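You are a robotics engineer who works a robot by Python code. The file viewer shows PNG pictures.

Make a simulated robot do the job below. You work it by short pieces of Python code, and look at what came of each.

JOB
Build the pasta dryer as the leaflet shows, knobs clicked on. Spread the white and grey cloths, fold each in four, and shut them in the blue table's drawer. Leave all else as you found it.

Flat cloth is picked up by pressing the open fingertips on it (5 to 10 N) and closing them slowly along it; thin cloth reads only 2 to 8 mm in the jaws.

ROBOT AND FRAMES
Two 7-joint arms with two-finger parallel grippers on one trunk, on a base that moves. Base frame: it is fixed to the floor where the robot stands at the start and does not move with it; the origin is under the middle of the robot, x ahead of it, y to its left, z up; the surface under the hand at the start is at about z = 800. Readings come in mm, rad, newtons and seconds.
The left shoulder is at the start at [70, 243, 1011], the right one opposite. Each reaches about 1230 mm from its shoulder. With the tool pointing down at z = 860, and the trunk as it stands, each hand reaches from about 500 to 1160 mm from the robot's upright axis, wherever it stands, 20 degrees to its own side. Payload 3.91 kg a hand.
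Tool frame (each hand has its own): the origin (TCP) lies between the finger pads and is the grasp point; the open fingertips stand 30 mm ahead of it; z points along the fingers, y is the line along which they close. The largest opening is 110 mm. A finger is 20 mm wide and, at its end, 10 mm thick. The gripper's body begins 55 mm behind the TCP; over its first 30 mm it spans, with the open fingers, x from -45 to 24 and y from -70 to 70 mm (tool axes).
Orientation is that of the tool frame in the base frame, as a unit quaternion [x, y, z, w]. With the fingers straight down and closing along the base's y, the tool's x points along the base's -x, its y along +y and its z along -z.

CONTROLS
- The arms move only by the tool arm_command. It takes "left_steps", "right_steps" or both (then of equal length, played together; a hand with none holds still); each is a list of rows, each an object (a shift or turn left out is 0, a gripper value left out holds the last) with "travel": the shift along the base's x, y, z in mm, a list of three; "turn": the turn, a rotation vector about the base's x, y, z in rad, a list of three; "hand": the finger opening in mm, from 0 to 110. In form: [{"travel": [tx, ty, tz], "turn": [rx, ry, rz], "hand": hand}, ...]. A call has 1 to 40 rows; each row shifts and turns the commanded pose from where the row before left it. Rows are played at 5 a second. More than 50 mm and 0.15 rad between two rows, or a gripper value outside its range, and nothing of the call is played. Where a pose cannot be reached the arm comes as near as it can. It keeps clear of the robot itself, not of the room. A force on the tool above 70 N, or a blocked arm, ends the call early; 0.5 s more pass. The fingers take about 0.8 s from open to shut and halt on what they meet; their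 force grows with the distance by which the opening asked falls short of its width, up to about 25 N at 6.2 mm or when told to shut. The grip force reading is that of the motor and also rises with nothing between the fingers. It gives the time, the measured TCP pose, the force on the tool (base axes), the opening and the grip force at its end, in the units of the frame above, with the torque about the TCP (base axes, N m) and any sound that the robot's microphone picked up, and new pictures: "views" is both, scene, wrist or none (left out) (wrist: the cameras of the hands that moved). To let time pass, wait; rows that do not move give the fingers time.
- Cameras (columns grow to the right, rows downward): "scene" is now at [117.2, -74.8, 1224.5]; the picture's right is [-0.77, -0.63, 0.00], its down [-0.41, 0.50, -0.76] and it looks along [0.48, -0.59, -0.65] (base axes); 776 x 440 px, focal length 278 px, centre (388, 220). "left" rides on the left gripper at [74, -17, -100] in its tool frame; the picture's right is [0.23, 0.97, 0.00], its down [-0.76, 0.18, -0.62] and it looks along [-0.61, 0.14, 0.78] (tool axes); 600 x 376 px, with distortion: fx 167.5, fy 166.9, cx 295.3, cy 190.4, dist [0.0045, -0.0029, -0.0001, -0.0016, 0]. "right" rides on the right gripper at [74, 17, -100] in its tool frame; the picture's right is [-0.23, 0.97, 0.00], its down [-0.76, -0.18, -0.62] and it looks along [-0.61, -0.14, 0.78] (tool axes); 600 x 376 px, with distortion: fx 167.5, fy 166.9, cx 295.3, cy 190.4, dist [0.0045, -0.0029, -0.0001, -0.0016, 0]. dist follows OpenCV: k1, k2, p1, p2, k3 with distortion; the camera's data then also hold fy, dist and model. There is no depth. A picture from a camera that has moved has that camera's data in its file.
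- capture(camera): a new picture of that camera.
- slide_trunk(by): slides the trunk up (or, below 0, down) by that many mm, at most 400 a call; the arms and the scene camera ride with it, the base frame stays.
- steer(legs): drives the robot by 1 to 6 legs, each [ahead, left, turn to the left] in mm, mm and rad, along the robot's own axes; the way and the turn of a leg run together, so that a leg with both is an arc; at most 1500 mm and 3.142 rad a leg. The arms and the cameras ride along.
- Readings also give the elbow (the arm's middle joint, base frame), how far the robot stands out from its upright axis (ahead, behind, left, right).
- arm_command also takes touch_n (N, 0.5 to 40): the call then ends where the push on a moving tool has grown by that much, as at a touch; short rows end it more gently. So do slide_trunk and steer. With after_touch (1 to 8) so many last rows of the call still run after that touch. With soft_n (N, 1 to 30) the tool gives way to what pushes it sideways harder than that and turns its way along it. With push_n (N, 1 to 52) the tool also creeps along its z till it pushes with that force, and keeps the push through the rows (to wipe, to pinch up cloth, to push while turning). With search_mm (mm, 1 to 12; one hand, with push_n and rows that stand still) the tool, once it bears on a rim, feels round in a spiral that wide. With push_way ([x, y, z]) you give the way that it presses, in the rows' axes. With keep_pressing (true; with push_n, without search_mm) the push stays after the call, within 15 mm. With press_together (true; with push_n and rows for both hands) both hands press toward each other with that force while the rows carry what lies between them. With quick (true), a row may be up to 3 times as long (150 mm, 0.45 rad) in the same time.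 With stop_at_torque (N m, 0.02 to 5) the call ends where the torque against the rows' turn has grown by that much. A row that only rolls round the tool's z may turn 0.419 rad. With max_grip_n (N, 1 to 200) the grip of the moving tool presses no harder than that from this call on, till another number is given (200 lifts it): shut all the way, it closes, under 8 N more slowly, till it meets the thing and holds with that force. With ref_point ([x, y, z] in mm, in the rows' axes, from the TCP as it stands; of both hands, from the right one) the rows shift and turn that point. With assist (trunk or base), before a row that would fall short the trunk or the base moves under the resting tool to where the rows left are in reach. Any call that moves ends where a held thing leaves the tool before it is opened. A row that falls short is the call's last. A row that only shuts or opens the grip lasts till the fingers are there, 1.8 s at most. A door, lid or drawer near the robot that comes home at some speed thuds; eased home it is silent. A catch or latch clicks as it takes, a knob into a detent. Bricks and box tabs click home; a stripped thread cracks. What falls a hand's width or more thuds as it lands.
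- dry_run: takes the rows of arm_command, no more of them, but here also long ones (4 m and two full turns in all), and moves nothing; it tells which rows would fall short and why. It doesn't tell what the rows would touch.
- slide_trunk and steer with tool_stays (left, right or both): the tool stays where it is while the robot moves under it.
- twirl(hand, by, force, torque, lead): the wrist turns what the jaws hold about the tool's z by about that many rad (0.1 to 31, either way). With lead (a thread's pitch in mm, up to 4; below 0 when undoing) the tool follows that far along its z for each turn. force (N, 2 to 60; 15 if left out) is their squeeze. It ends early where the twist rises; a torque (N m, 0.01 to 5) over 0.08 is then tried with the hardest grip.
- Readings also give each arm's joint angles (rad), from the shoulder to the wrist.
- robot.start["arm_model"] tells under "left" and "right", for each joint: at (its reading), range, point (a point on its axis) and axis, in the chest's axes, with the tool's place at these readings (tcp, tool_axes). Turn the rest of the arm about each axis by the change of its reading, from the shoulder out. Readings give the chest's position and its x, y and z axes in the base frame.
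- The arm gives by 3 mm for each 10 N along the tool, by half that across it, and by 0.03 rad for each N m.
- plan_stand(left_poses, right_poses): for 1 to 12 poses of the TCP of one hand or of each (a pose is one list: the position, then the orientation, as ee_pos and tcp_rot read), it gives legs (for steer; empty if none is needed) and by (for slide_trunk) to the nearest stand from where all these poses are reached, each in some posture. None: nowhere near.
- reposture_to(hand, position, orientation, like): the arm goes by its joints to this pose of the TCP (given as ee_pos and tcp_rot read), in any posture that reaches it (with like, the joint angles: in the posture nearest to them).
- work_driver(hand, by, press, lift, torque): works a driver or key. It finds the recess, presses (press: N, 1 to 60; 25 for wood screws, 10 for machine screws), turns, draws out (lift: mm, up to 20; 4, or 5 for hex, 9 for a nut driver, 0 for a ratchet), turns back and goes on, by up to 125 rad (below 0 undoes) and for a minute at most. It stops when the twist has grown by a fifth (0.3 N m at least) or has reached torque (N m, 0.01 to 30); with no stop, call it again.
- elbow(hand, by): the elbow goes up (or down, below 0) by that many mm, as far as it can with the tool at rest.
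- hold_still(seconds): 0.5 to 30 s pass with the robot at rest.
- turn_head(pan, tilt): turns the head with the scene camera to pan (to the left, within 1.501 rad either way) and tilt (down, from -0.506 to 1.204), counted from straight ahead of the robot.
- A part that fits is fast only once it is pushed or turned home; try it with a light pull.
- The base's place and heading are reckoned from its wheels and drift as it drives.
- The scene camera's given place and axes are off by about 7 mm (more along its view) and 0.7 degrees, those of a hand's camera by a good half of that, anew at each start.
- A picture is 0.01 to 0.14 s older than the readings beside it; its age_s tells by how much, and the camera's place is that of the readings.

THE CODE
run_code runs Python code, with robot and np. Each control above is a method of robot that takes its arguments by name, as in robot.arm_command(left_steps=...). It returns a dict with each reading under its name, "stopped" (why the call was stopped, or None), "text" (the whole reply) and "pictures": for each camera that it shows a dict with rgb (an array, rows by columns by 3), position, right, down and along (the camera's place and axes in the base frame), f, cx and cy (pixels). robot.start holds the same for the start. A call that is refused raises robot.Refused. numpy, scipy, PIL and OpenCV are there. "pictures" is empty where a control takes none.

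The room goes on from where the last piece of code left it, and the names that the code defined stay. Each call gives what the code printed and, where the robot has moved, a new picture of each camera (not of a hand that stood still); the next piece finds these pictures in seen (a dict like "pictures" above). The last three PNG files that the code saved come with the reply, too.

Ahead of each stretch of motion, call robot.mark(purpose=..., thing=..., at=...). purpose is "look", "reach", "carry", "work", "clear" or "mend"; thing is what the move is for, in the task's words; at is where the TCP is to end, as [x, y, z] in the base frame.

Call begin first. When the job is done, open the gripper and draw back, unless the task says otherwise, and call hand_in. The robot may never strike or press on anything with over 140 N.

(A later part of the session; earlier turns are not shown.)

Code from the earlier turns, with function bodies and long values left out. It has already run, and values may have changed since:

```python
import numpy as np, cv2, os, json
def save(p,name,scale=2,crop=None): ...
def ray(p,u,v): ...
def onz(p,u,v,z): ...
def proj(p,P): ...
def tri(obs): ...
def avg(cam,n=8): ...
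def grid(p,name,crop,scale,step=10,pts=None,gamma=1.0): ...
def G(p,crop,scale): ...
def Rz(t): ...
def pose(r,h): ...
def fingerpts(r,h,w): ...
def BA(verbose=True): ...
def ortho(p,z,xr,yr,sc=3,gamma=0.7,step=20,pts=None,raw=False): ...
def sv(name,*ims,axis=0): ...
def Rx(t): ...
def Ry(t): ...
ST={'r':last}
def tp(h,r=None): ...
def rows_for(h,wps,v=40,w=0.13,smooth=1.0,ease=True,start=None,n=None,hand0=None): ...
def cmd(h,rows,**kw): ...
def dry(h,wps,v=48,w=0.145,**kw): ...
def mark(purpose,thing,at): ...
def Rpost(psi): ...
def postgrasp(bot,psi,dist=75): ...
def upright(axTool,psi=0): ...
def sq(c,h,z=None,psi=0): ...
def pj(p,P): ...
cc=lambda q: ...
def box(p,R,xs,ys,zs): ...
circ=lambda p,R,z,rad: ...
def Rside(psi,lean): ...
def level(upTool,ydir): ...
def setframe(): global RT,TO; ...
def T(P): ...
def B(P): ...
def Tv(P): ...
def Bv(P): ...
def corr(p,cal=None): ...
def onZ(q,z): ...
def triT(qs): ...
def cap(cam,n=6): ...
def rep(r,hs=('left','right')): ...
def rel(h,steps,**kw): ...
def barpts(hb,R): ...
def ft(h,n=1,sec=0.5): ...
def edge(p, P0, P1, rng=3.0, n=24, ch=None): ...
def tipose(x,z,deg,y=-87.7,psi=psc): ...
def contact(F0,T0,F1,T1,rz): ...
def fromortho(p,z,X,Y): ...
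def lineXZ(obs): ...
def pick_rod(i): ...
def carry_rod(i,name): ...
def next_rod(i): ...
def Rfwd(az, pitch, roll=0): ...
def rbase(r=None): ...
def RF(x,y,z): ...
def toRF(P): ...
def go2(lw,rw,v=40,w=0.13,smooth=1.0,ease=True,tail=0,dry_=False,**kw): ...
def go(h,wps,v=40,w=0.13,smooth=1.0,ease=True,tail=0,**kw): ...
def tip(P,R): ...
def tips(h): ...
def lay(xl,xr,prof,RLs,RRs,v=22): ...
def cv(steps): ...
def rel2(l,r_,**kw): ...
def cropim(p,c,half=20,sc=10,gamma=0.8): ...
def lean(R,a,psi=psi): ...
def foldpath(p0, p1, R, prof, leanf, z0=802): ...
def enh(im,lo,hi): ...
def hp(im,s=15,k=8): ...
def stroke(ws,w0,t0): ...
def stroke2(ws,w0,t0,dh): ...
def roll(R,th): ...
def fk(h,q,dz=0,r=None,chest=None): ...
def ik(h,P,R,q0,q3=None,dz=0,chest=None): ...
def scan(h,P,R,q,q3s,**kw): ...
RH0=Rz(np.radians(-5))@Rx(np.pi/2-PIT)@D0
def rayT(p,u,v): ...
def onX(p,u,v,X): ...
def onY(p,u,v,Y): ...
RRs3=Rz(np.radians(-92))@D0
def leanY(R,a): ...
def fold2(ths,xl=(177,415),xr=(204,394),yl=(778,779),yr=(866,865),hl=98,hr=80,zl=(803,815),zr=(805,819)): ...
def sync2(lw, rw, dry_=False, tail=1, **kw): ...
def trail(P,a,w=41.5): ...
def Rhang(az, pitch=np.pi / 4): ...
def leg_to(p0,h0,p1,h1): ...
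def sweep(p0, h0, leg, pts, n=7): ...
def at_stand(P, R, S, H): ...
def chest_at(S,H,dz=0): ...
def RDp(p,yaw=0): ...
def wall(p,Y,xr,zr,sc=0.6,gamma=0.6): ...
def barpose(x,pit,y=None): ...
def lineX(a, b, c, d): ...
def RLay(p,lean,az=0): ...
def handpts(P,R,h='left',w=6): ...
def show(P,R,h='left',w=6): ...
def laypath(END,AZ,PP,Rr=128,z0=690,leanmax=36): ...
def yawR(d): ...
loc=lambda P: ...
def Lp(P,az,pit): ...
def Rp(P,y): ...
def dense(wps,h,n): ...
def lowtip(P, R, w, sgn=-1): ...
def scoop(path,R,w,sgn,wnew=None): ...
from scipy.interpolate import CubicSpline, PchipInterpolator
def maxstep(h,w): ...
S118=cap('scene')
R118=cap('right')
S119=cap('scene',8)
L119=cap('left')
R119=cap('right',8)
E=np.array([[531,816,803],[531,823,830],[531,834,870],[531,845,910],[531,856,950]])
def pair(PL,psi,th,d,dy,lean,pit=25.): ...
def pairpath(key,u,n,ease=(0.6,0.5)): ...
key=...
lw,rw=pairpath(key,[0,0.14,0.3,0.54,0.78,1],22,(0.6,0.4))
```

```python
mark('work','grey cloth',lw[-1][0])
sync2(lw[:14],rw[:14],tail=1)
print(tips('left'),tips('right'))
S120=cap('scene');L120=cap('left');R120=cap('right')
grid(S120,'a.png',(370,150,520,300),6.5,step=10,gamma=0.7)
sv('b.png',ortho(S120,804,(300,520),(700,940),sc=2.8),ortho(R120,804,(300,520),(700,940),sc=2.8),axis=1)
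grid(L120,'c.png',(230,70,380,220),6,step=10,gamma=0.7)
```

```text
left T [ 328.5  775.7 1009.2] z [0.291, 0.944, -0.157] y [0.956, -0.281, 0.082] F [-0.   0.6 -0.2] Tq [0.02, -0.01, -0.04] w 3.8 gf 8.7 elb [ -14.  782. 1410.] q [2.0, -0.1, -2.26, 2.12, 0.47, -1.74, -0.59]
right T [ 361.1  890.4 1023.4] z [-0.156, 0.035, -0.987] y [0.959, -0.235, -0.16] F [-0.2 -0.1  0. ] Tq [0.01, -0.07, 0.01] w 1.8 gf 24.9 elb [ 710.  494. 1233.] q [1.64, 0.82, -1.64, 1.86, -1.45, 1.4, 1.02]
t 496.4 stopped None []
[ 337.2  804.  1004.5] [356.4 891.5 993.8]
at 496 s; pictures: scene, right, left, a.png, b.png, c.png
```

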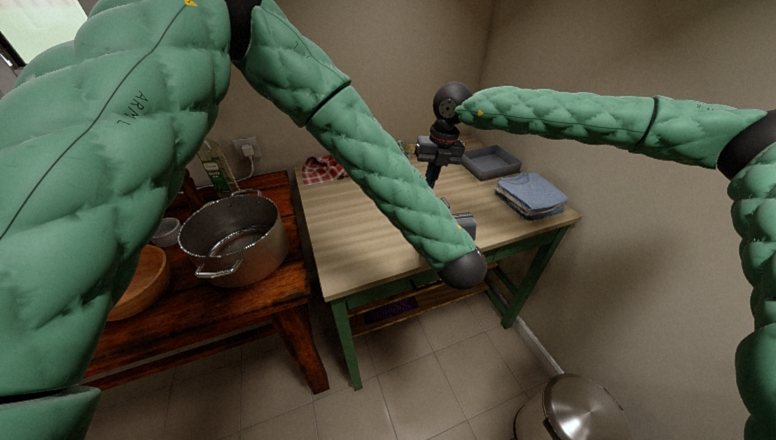

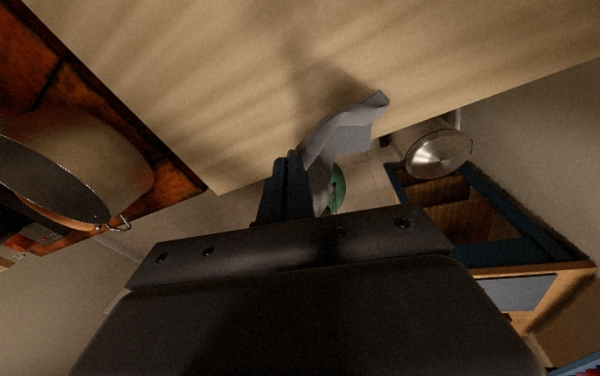

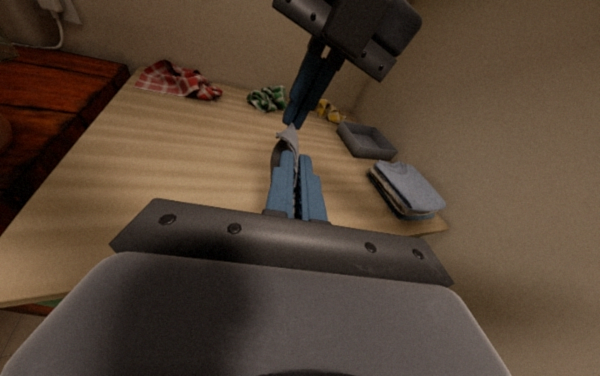

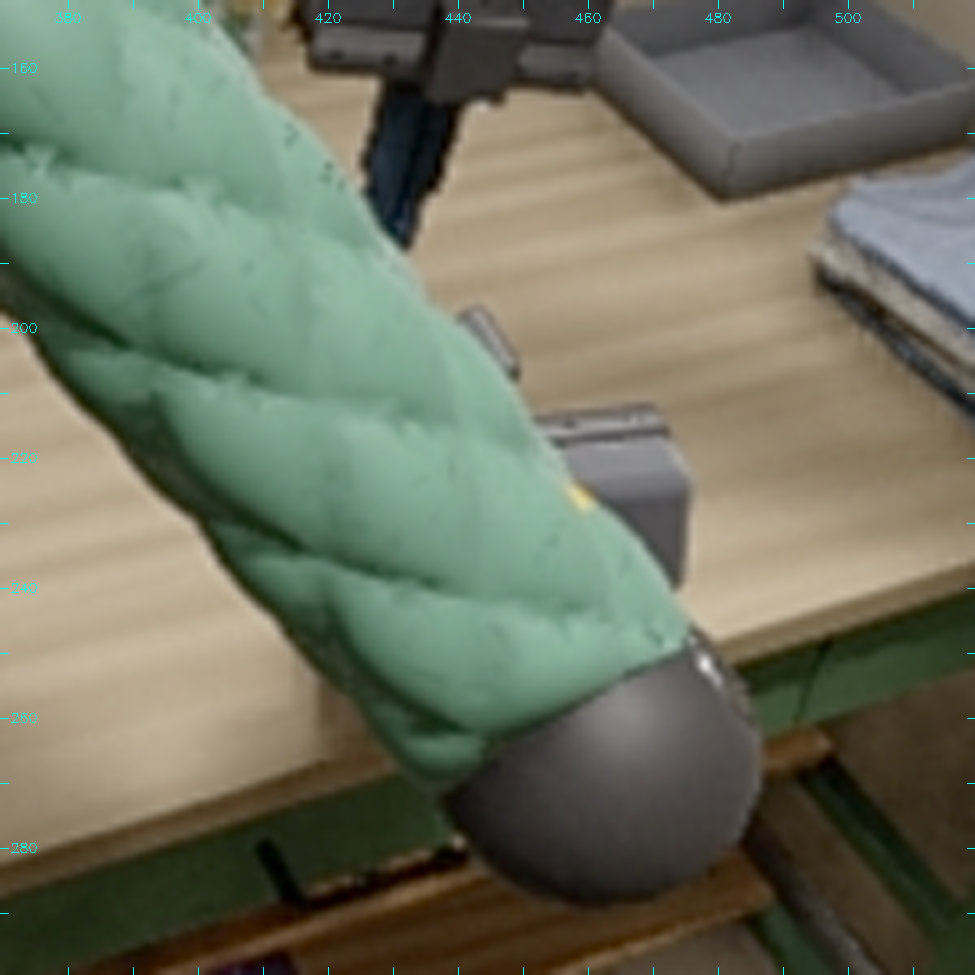

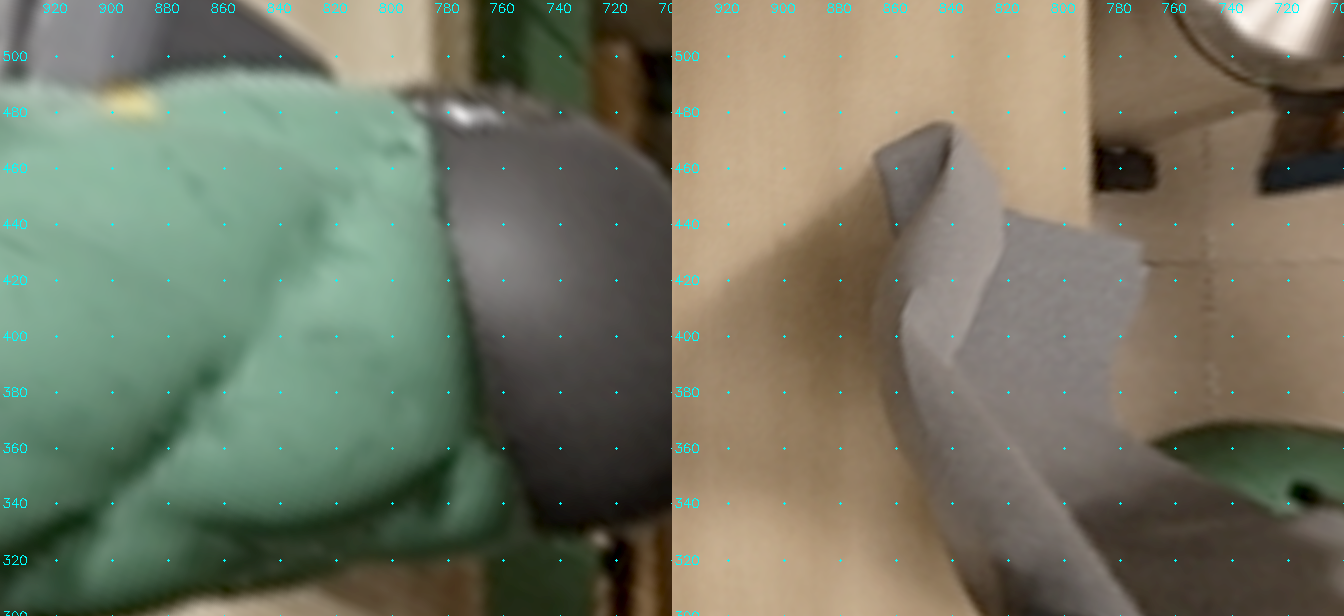

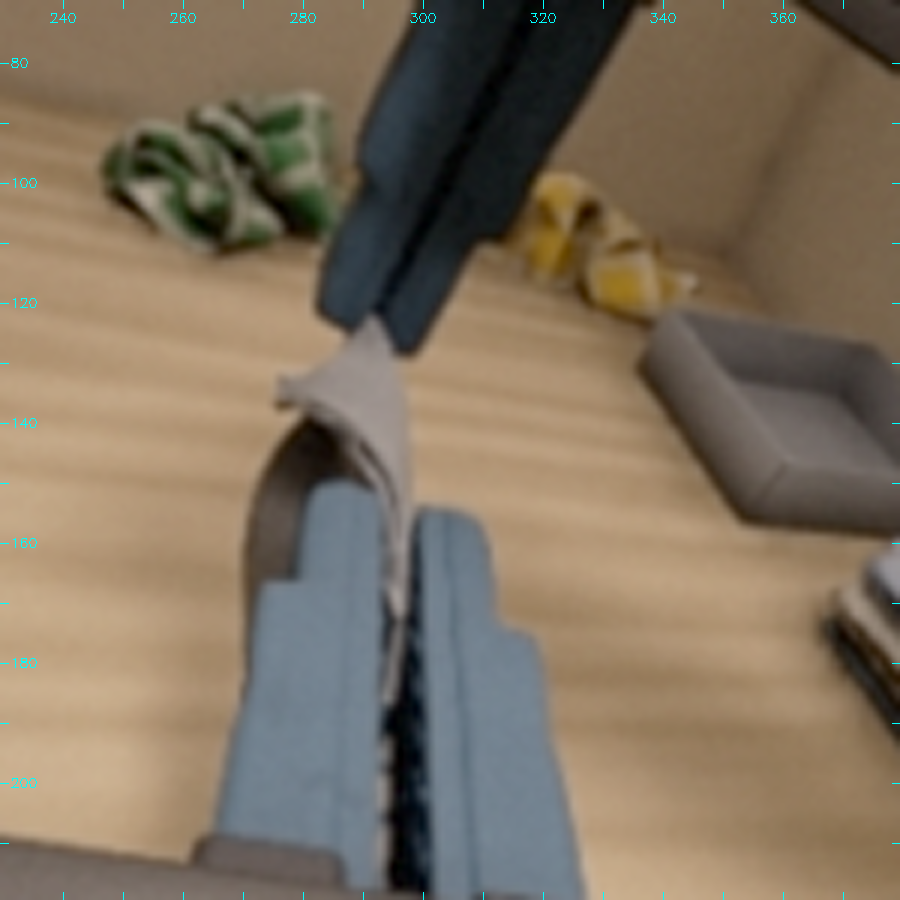

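```python
R121=cap('right',10)
grid(R121,'a.png',(285,75,405,225),7.5,step=5,gamma=0.6)
for a in ((381,89.5),(388,98),(389,103),(375,120),(371,149),(336,153)):
    print(a,[onZ((R121,*a),z).round().tolist() for z in (803,820,840)])
```

```text
(381, 89.5) [[468.0, 865.0, 803.0], [465.0, 870.0, 820.0], [462.0, 875.0, 840.0]]
(388, 98) [[476.0, 849.0, 803.0], [472.0, 854.0, 820.0], [468.0, 861.0, 840.0]]
(389, 103) [[476.0, 841.0, 803.0], [473.0, 847.0, 820.0], [469.0, 854.0, 840.0]]
(375, 120) [[452.0, 822.0, 803.0], [450.0, 829.0, 820.0], [447.0, 838.0, 840.0]]
(371, 149) [[435.0, 770.0, 803.0], [434.0, 780.0, 820.0], [433.0, 791.0, 840.0]]
(336, 153) [[372.0, 787.0, 803.0], [374.0, 796.0, 820.0], [377.0, 806.0, 840.0]]
at 496 s; pictures: a.png
```

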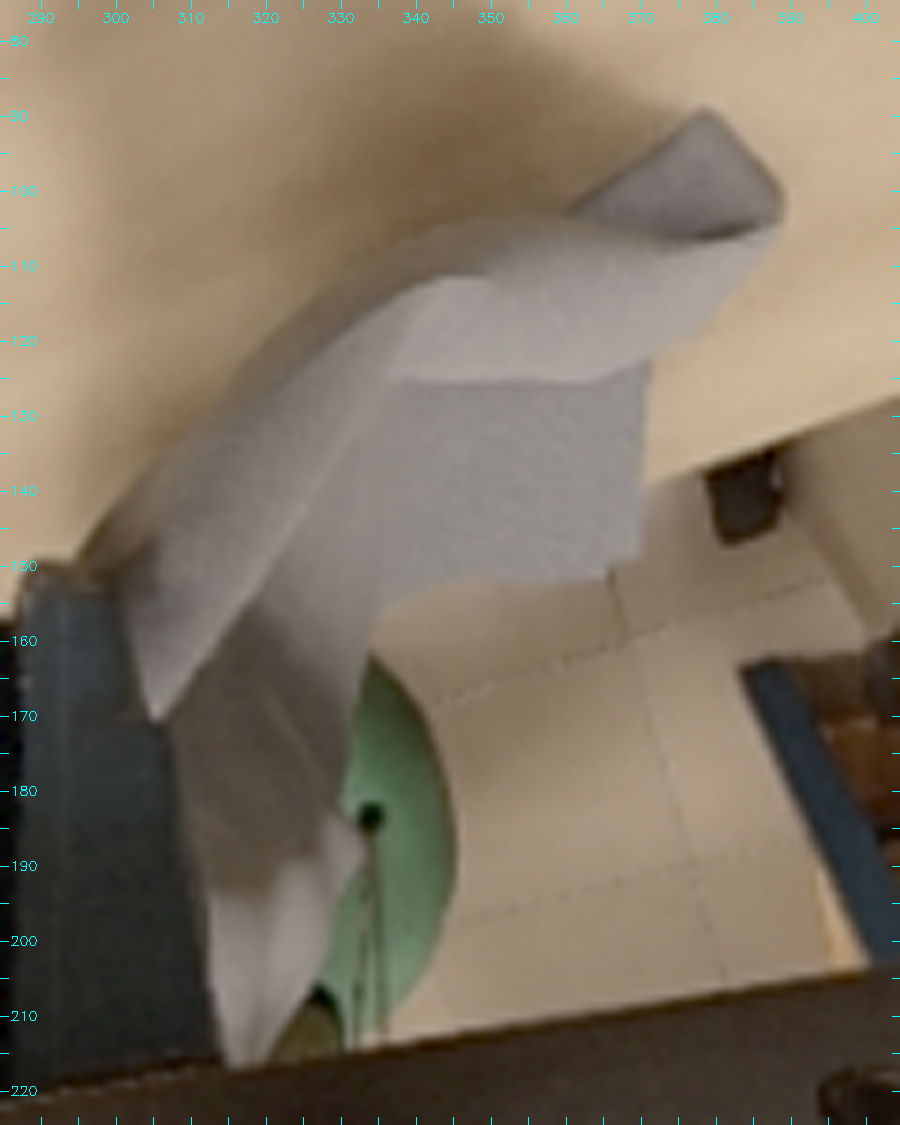

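```python
key=[[337.2,804,1004.5,-12,85,10.7,89.3,0.15,9],
 [335,818,1008,-8,85,0,88,0.1,6],
 [328,834,1008,-6,85,-6,87,0.05,4]]
lw,rw=pairpath(key,[0,0.5,1],6,(0.6,0.5))
print(maxstep('left',lw),maxstep('right',rw))
mark('mend','grey cloth',lw[-1][0])
sync2(lw,rw,tail=1)
print(tips('left'),tips('right'))
S122=cap('scene');L122=cap('left');R122=cap('right')
grid(S122,'a.png',(370,150,520,300),6.5,step=10,gamma=0.7)
sv('b.png',ortho(R121,804,(300,520),(700,940),sc=2.8),ortho(R122,804,(300,520),(700,940),sc=2.8),axis=1)
grid(R122,'c.png',(275,75,405,225),7,step=5,gamma=0.6)
```

```text
(np.float64(6.8), 0.036) (np.float64(9.4), 0.035)
left T [ 322.6  805.3 1010. ] z [0.186, 0.98, -0.072] y [0.979, -0.179, 0.093] F [-0.   0.6 -0.2] Tq [0.04, 0.02, -0.04] w 3.8 gf 7.6 elb [  -8.  785. 1398.] q [1.98, -0.11, -2.28, 2.06, 0.48, -1.83, -0.57]
right T [ 338.2  920.6 1044.2] z [-0.05, 0.005, -0.999] y [0.988, -0.143, -0.05] F [-0.1 -0.3  0.2] Tq [0.05, -0.03, -0.01] w 1.8 gf 25.5 elb [ 676.  538. 1258.] q [1.7, 0.72, -1.67, 1.78, -1.46, 1.49, 0.95]
t 498.4 stopped None []
[ 328.2  834.7 1007.8] [ 336.7  920.7 1014.2]
at 498 s; pictures: scene, right, left, a.png, b.png, c.png
```

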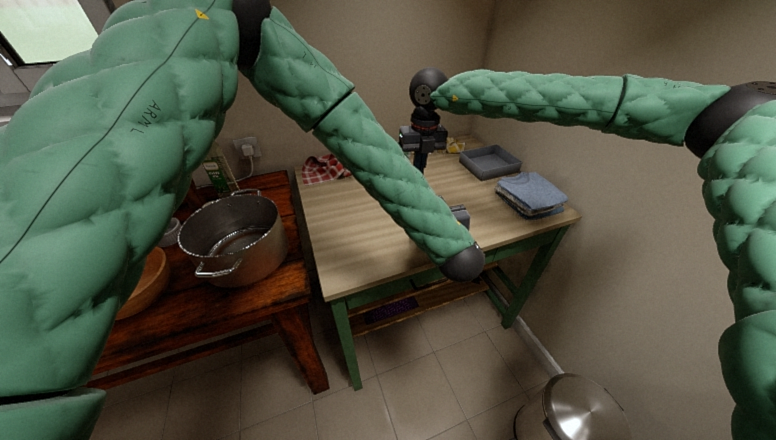

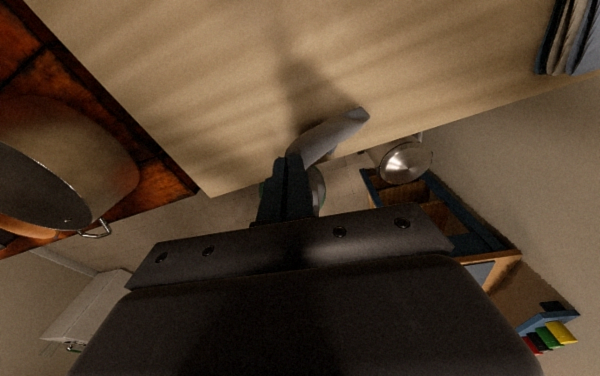

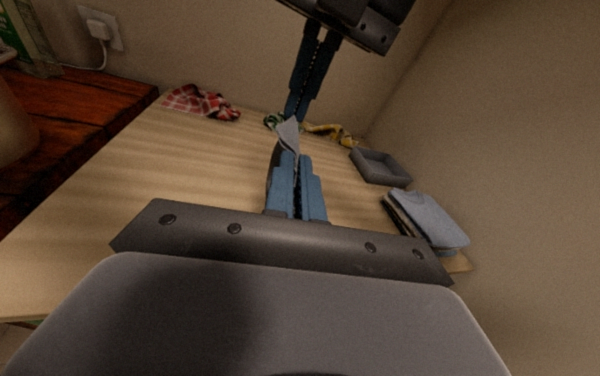

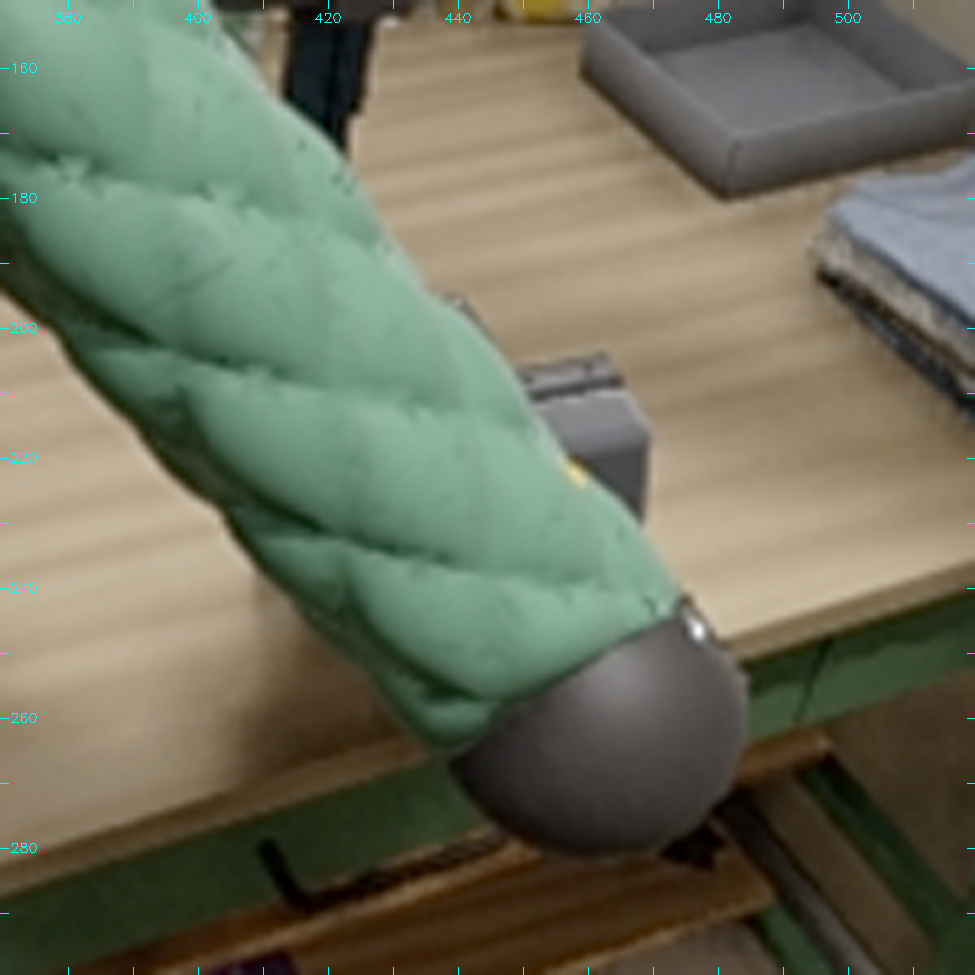

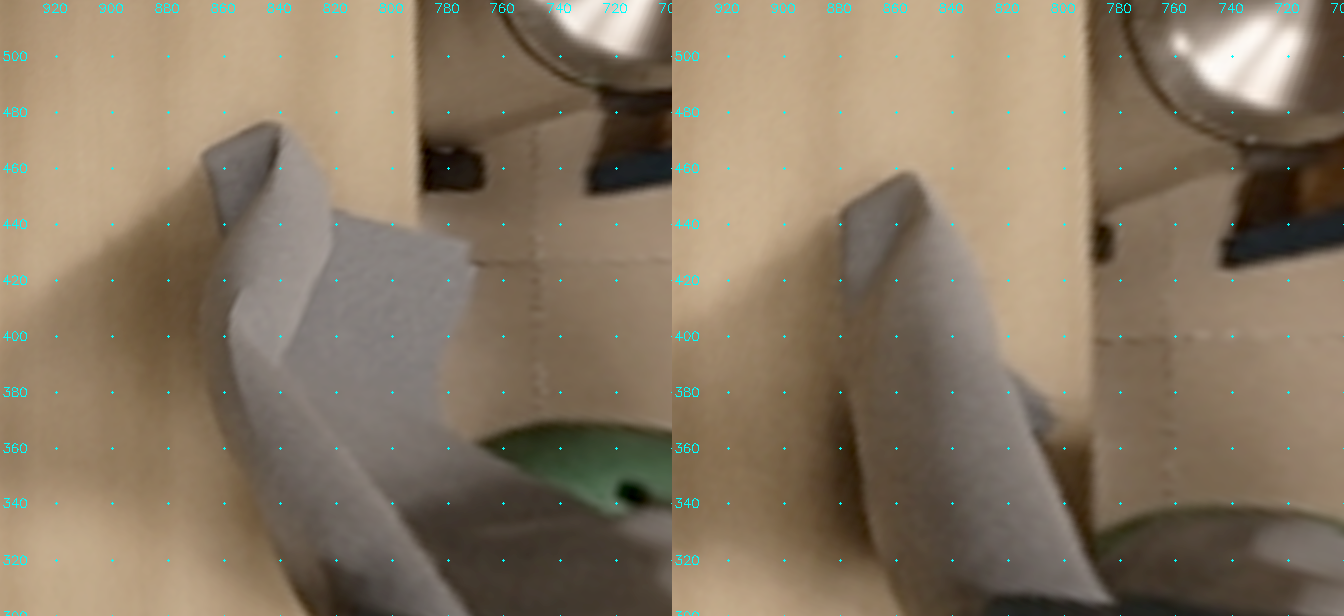

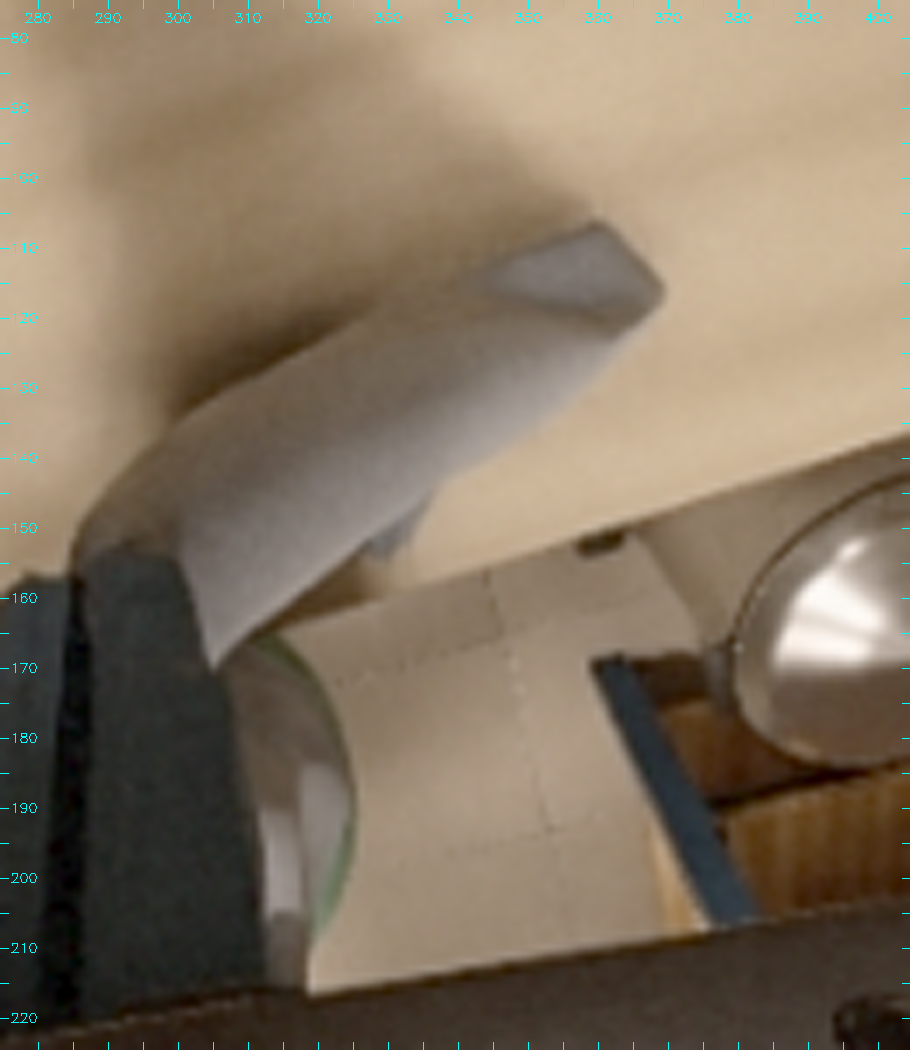

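```python
key1=[[328.2,834.7,1007.8,-6,85,-6.4,86.5,0.05,4],
 [350,828,1062,-16,88,2,87.5,0.03,8],
 [405,785,1079,-42,90,8,88,0,10],
 [462,738,1060,-68,90,8,88,0,10],
 [488,724,985,-78,90,8,88,0,10],
 [492,735,912,-78,86,8,88,0,11],
 [486,795,893,-78,70,9,88,0,12],
 [474,868,903,-78,60,10,88,0,12],
 [465,915,935,-78,62,10,88,0,12],
 [462,932,972,-78,75,10,88,0,12]]
K=np.array(key1,float);seg=np.maximum(np.linalg.norm(np.diff(K[:,:3],axis=0),axis=1)/np.array([26,26,26,26,26,18,16,14,14]),np.hypot(np.diff(K[:,3]),np.diff(K[:,4]))/6.8)
u1=np.concatenate([[0],np.cumsum(seg)]);print(u1[-1]);n=int(np.ceil(u1[-1]))+2
lw,rw=pairpath(key1,u1/u1[-1],n,(0.6,0.5))
print(n,maxstep('left',lw),maxstep('right',rw))
for a,b in list(zip(lw,rw))[::3]: print((a[0]+30*a[1][:,2]).round(),a[1][:,2].round(2),(b[0]+30*b[1][:,2]).round())
sync2(lw,rw,dry_=True)
for i in (12,17,21,26,n-1):
    show(lw[i][0],lw[i][1],'left');show(rw[i][0],rw[i][1],'right')
print([j['range'] for j in robot.start['arm_model']['right']['joints']] if 'joints' in robot.start['arm_model']['right'] else robot.start['arm_model']['right'].keys())
```

```text
31.07011886730418
34 (np.float64(28.7), 0.124) (np.float64(31.2), 0.124)
[ 333.  834. 1025.] [ 0.2  1.  -0.1] [ 345.  920. 1029.]
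[ 364.  819. 1070.] [ 0.5  0.9 -0.1] [ 398.  900. 1065.]
[ 406.  784. 1079.] [ 0.7  0.7 -0.2] [ 466.  849. 1071.]
[ 451.  746. 1067.] [ 0.9  0.4 -0.2] [ 529.  786. 1059.]
[ 481.  727. 1019.] [ 1.   0.2 -0.2] [ 567.  748. 1011.]
[491. 728. 937.] [ 1.   0.1 -0.2] [577. 746. 929.]
[490. 757. 899.] [ 1.   0.1 -0.2] [577. 774. 891.]
[484. 810. 893.] [ 1.   0.1 -0.2] [571. 825. 885.]
[476. 855. 900.] [ 1.   0.1 -0.2] [563. 868. 891.]
[469. 892. 914.] [ 1.   0.1 -0.2] [557. 906. 905.]
[464. 919. 941.] [ 1.   0.1 -0.2] [551. 933. 932.]
[462. 932. 972.] [ 1.   0.1 -0.2] [549. 948. 962.]
every row is in reach
TCP [452.0, 722.0, 1024.0] {'cam': ([341, 704, 1093], [388, 746, 1135]), 'body': ([345, 649, 1012], [410, 771, 1062]), 'box': ([333, 674, 989], [394, 742, 999]), 'tips': ([478, 714, 1009], [485, 740, 1028])}
TCP [567.0, 748.0, 1041.0] {'cam': ([621, 726, 1123], [664, 768, 1159]), 'body': ([533, 687, 1098], [600, 810, 1138]), 'box': ([516, 709, 1098], [529, 768, 1151]), 'tips': ([554, 733, 1011], [579, 763, 1011])}
TCP [462.0, 738.0, 912.0] {'cam': ([353, 730, 979], [399, 774, 1025]), 'body': ([356, 666, 896], [419, 791, 959]), 'box': ([343, 689, 876], [403, 755, 893]), 'tips': ([488, 727, 895], [495, 756, 917])}
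TCP [578.0, 759.0, 928.0] {'cam': ([633, 734, 1010], [675, 776, 1046]), 'body': ([546, 698, 985], [610, 820, 1025]), 'box': ([528, 722, 985], [539, 781, 1038]), 'tips': ([566, 744, 898], [590, 774, 898])}
TCP [455.0, 806.0, 900.0] {'cam': ([342, 814, 954], [389, 866, 1008]), 'body': ([346, 733, 870], [414, 861, 962]), 'box': ([336, 748, 860], [399, 808, 893]), 'tips': ([480, 794, 880], [488, 826, 907])}
TCP [571.0, 825.0, 915.0] {'cam': ([626, 800, 997], [667, 842, 1033]), 'body': ([539, 764, 972], [603, 886, 1012]), 'box': ([521, 787, 972], [532, 846, 1025]), 'tips': ([559, 810, 885], [583, 839, 885])}
TCP [443.0, 877.0, 914.0] {'cam': ([327, 891, 961], [374, 944, 1017]), 'body': ([334, 805, 879], [402, 930, 981]), 'box': ([324, 815, 873], [388, 872, 913]), 'tips': ([468, 864, 893], [476, 896, 922])}
TCP [559.0, 894.0, 929.0] {'cam': ([614, 869, 1011], [656, 911, 1047]), 'body': ([527, 833, 986], [591, 955, 1026]), 'box': ([509, 856, 986], [520, 915, 1039]), 'tips': ([547, 879, 899], [571, 908, 899])}
TCP [433.0, 928.0, 978.0] {'cam': ([322, 929, 1039], [369, 978, 1090]), 'body': ([325, 855, 955], [391, 983, 1034]), 'box': ([313, 874, 940], [375, 938, 966]), 'tips': ([458, 917, 959], [466, 947, 985])}
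TCP [549.0, 948.0, 992.0] {'cam': ([604, 923, 1074], [645, 965, 1110]), 'body': ([517, 887, 1049], [580, 1009, 1089]), 'box': ([499, 910, 1049], [510, 969, 1102]), 'tips': ([537, 933, 962], [561, 962, 962])}
dict_keys(['at', 'range', 'point', 'axis', 'slides', 'tcp', 'tool_axes'])
at 498 s; pictures: scene
```

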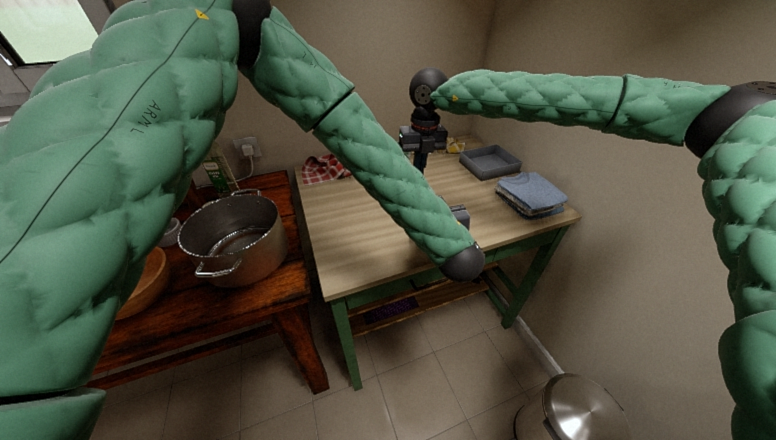

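```python
mark('mend','grey cloth',lw[-1][0])
sync2(lw[:30],rw[:30],tail=1)
print(tips('left'),tips('right'))
S123=cap('scene');L123=cap('left');R123=cap('right')
grid(S123,'a.png',(420,150,560,310),6,step=10,gamma=0.7)
sv('b.png',ortho(S123,804,(400,640),(700,940),sc=2.8),ortho(R123,804,(400,640),(700,940),sc=2.8),axis=1)
grid(R123,'c.png',(255,60,505,225),4,step=10,gamma=0.6)
```

```text
left T [436.5 908.4 936.9] z [0.971, 0.115, -0.21] y [0.203, -0.862, 0.464] F [-0.4 -0.2  0.5] Tq [0.02, 0.08, 0.01] w 3.8 gf 7.5 elb [-213.  864. 1184.] q [1.56, 0.3, -1.97, 1.66, -0.9, -0.26, -0.19]
right T [553.  925.1 952.6] z [0.0, -0.002, -1.0] y [0.179, -0.984, 0.002] F [-0.2 -0.4  0.3] Tq [0.04, -0.05, 0.04] w 2.0 gf 25.4 elb [ 733.  456. 1224.] q [1.64, 0.91, -1.77, 1.62, -1.54, 1.42, 1.85]
t 505.1 stopped None []
[465.7 911.9 930.6] [553.  925.  922.6]
at 506 s; pictures: scene, right, left, a.png, b.png, c.png
```

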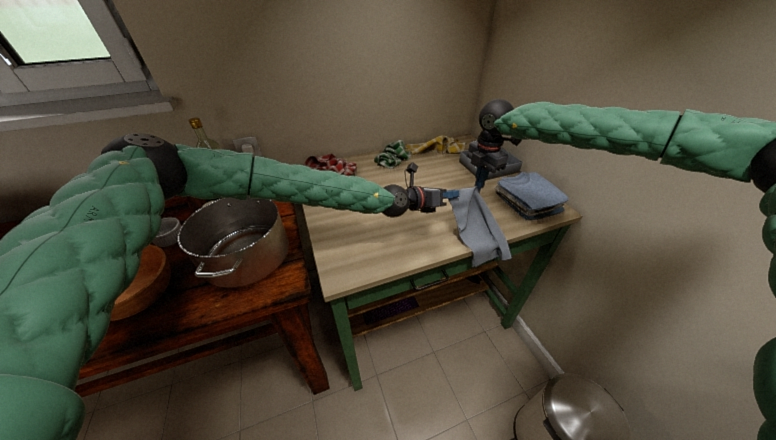

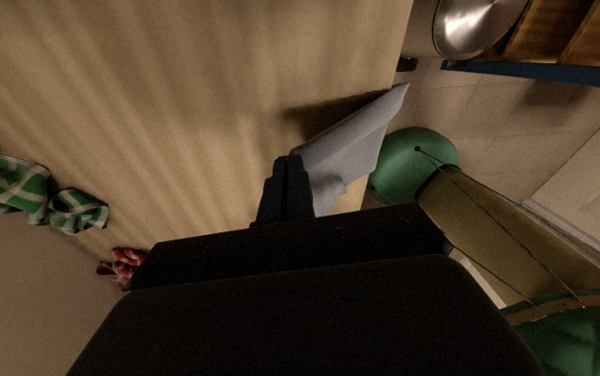

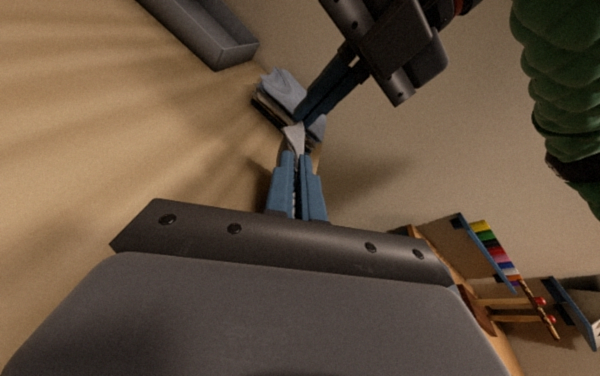

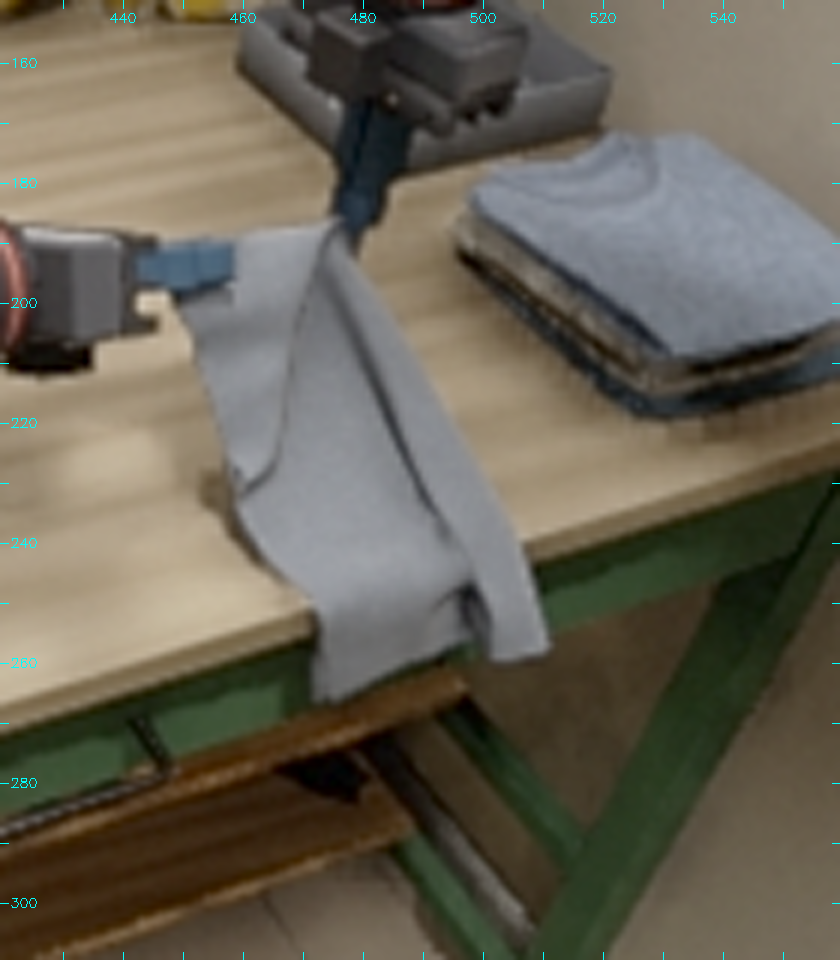

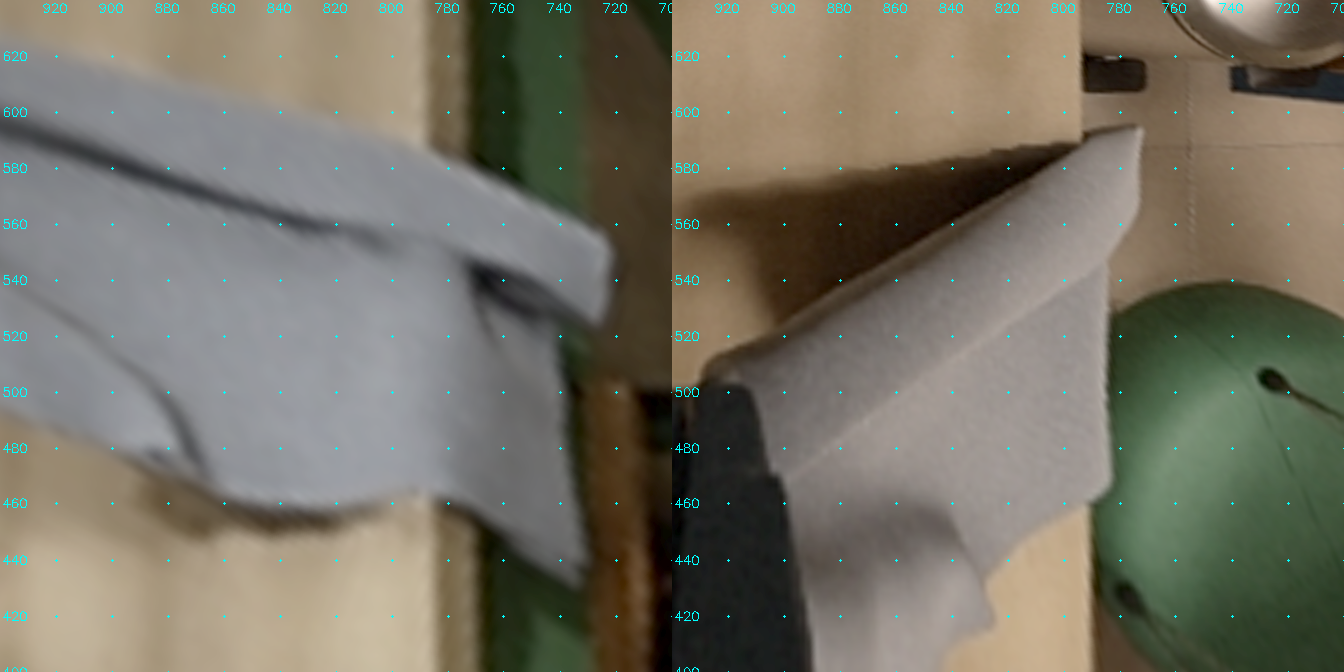

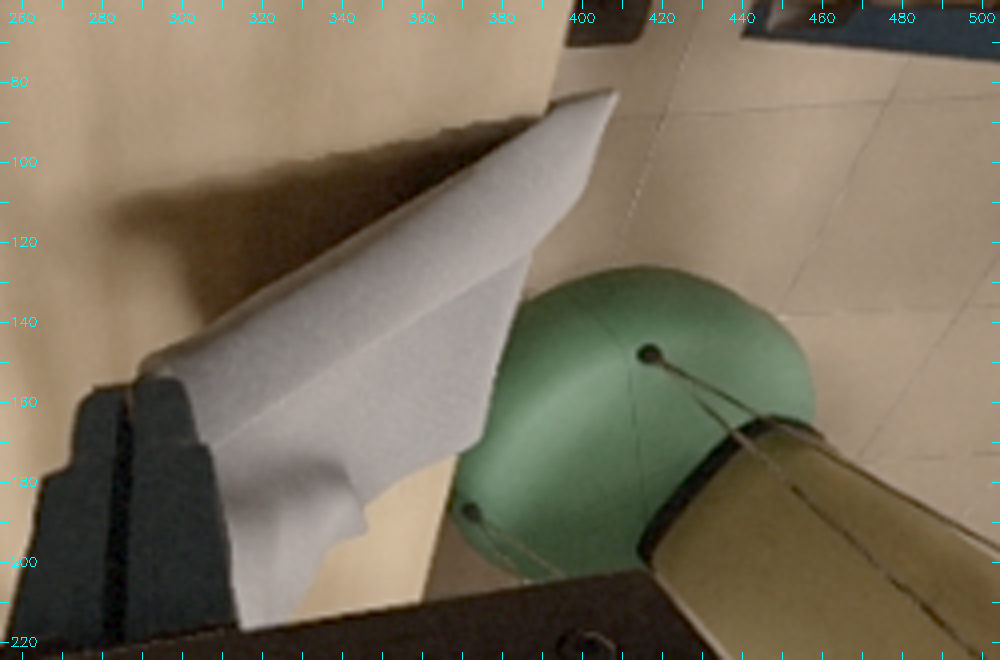

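```python
print([onY(S123,473,266,y).round().tolist() for y in (770,778)],[onY(S123,511,258,y).round().tolist() for y in (765,778)])
key=[[465.7,911.9,930.6,-78,62,10,88,0,12],
 [472,880,930,-82,64,24,85,0,12],
 [480,822,925,-82,78,32,84,0,12]]
lw,rw=pairpath(key,[0,0.42,1],8,(0.6,0.5))
print(maxstep('left',lw),maxstep('right',rw))
mark('mend','grey cloth',lw[-1][0])
sync2(lw,rw,tail=2)
print(tips('left'),tips('right'))
S124=cap('scene');L124=cap('left');R124=cap('right')
grid(S124,'a.png',(420,170,560,330),6,step=10,gamma=0.7)
grid(L124,'b.png',(240,70,360,220),6,step=10,gamma=0.7)
grid(R124,'c.png',(235,60,445,225),4.5,step=10,gamma=0.6)
```

```text
[[470.0, 770.0, 747.0], [478.0, 778.0, 735.0]] [[610.0, 765.0, 734.0], [628.0, 778.0, 713.0]]
(np.float64(15.3), 0.077) (np.float64(16.2), 0.03)
left T [450.3 820.6 931.7] z [0.977, 0.053, -0.208] y [0.096, -0.975, 0.201] F [-0.1 -0.   0.4] Tq [-0.01, 0.12, -0.01] w 3.8 gf 7.9 elb [-165.  860. 1239.] q [1.67, 0.21, -2.13, 1.78, -0.88, -0.43, -0.4]
right T [563.3 827.1 923.6] z [0.008, 0.003, -1.0] y [0.104, -0.995, -0.003] F [-0.5 -0.3  0.2] Tq [0.04, -0.04, 0.04] w 2.0 gf 25.3 elb [ 768.  373. 1214.] q [1.63, 1.07, -1.8, 1.84, -1.61, 1.39, 1.99]
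t 508.2 stopped None []
[479.6 822.2 925.4] [563.5 827.2 893.6]
at 509 s; pictures: scene, right, left, a.png, b.png, c.png
```

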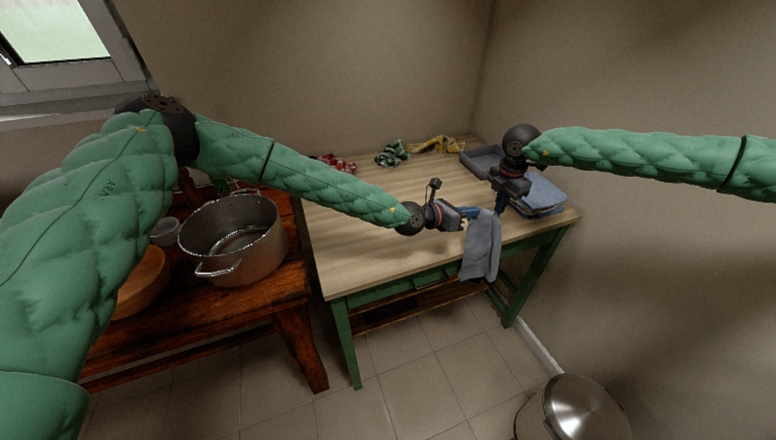

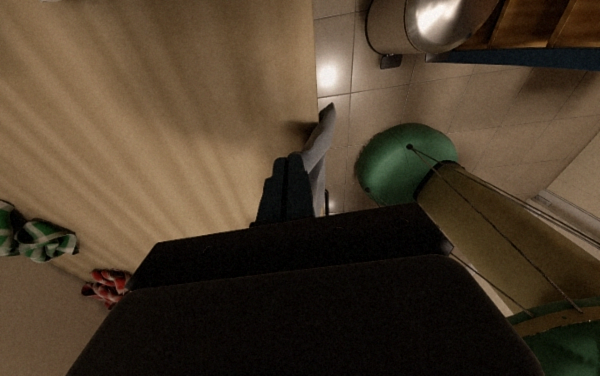

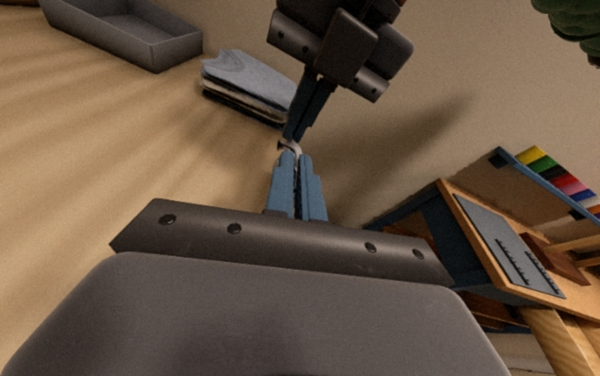

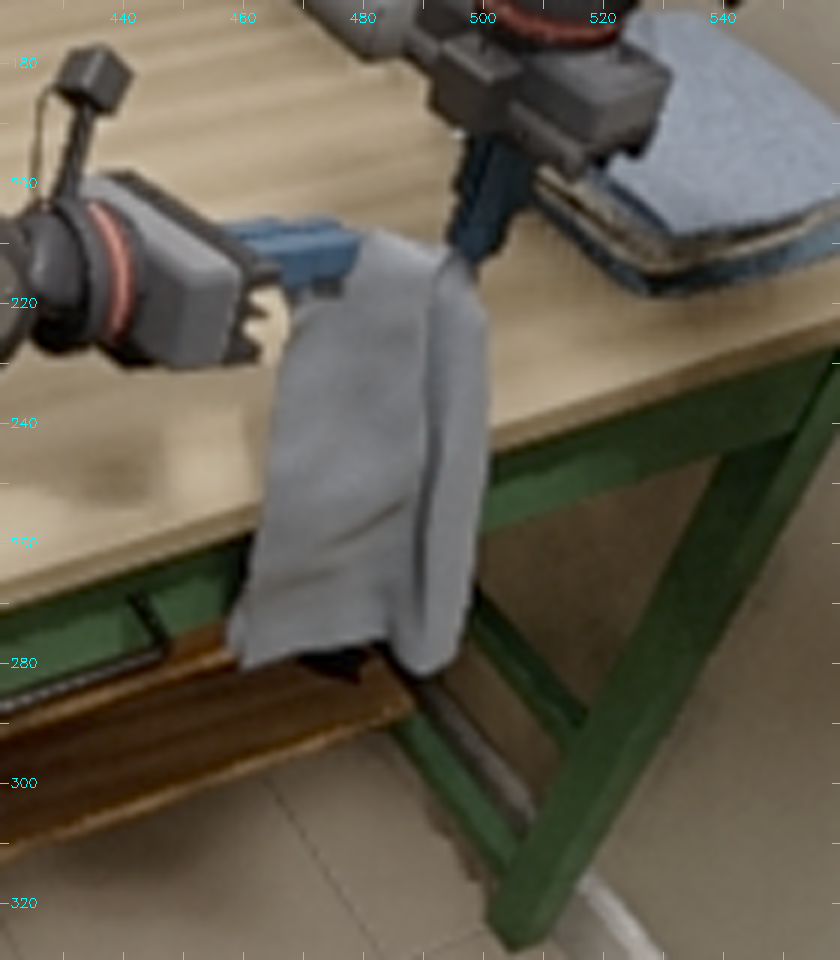

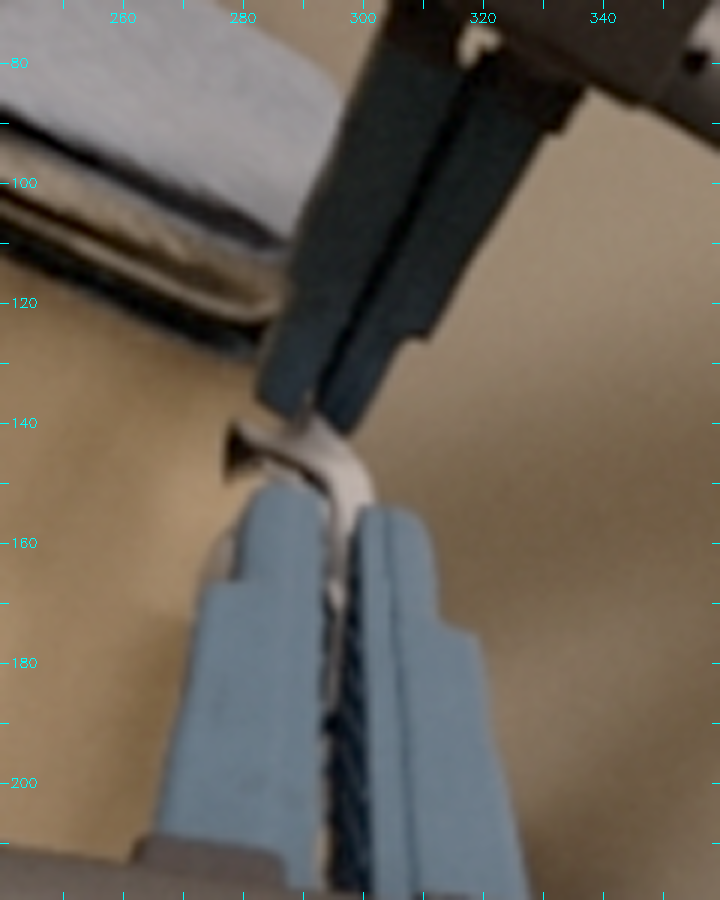

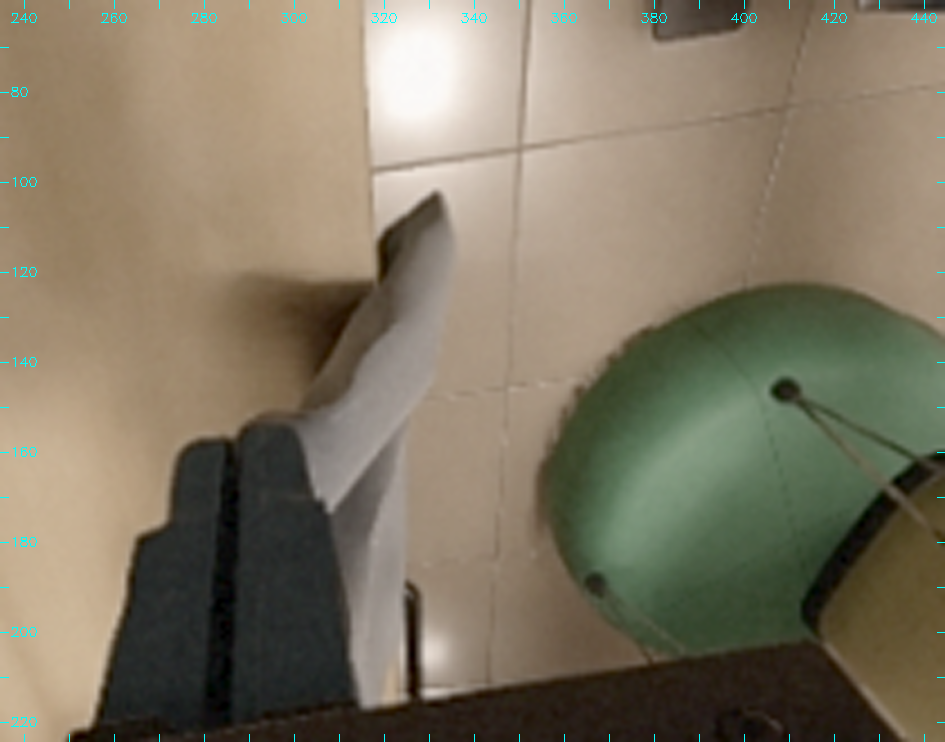

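```python
for px in ((460,280.5),(457,276),(484,277),(496,278),(463,253),(491,246),(501,243)): print(px,onY(S124,*px,778).round(),onY(S124,*px,760).round())
key=[[479.6,822.2,925.4,-82,78,32.5,84,0,12],
 [477,860,918,-84,62,31,84,0,12],
 [471,905,925,-84,56,31,84,0,12],
 [466,935,945,-84,62,31,84,0,12]]
lw,rw=pairpath(key,[0,0.36,0.7,1],10,(0.6,0.5))
print(maxstep('left',lw),maxstep('right',rw))
mark('mend','grey cloth',lw[-1][0])
sync2(lw,rw,tail=1)
print(tips('left'),tips('right'))
S125=cap('scene');L125=cap('left');R125=cap('right')
grid(S125,'a.png',(420,150,560,310),6,step=10,gamma=0.7)
sv('b.png',ortho(S125,804,(400,640),(700,940),sc=2.8),ortho(R125,804,(400,640),(700,940),sc=2.8),axis=1)
grid(R125,'c.png',(255,60,455,225),5,step=10,gamma=0.6)
```

```text
(460, 280.5) [443. 778. 673.] [427. 760. 704.]
(457, 276) [427. 778. 704.] [411. 760. 734.]
(484, 277) [540. 778. 647.] [520. 760. 679.]
(496, 278) [598. 778. 615.] [575. 760. 648.]
(463, 253) [428. 778. 812.] [412. 760. 837.]
(491, 246) [525. 778. 806.] [505. 760. 832.]
(501, 243) [560. 778. 807.] [539. 760. 832.]
(np.float64(15.7), 0.095) (np.float64(14.9), 0.014)
left T [436.7 934.7 951.3] z [0.98, 0.014, -0.201] y [0.107, -0.879, 0.464] F [-0.4 -0.2  0.2] Tq [0.01, 0.08, -0.01] w 3.8 gf 8.2 elb [-245.  844. 1062.] q [1.29, 0.36, -1.58, 1.58, -1.18, 0.11, -0.18]
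right T [551.6 929.8 947.2] z [-0.008, -0.003, -1.0] y [0.07, -0.998, 0.003] F [-0.5 -0.4  0. ] Tq [0.06, -0.08, 0.03] w 2.0 gf 24.7 elb [ 730.  459. 1223.] q [1.64, 0.9, -1.78, 1.61, -1.54, 1.41, 1.96]
t 511.8 stopped None []
[466.1 935.1 945.3] [551.4 929.7 917.2]
at 512 s; pictures: scene, right, left, a.png, b.png, c.png
```

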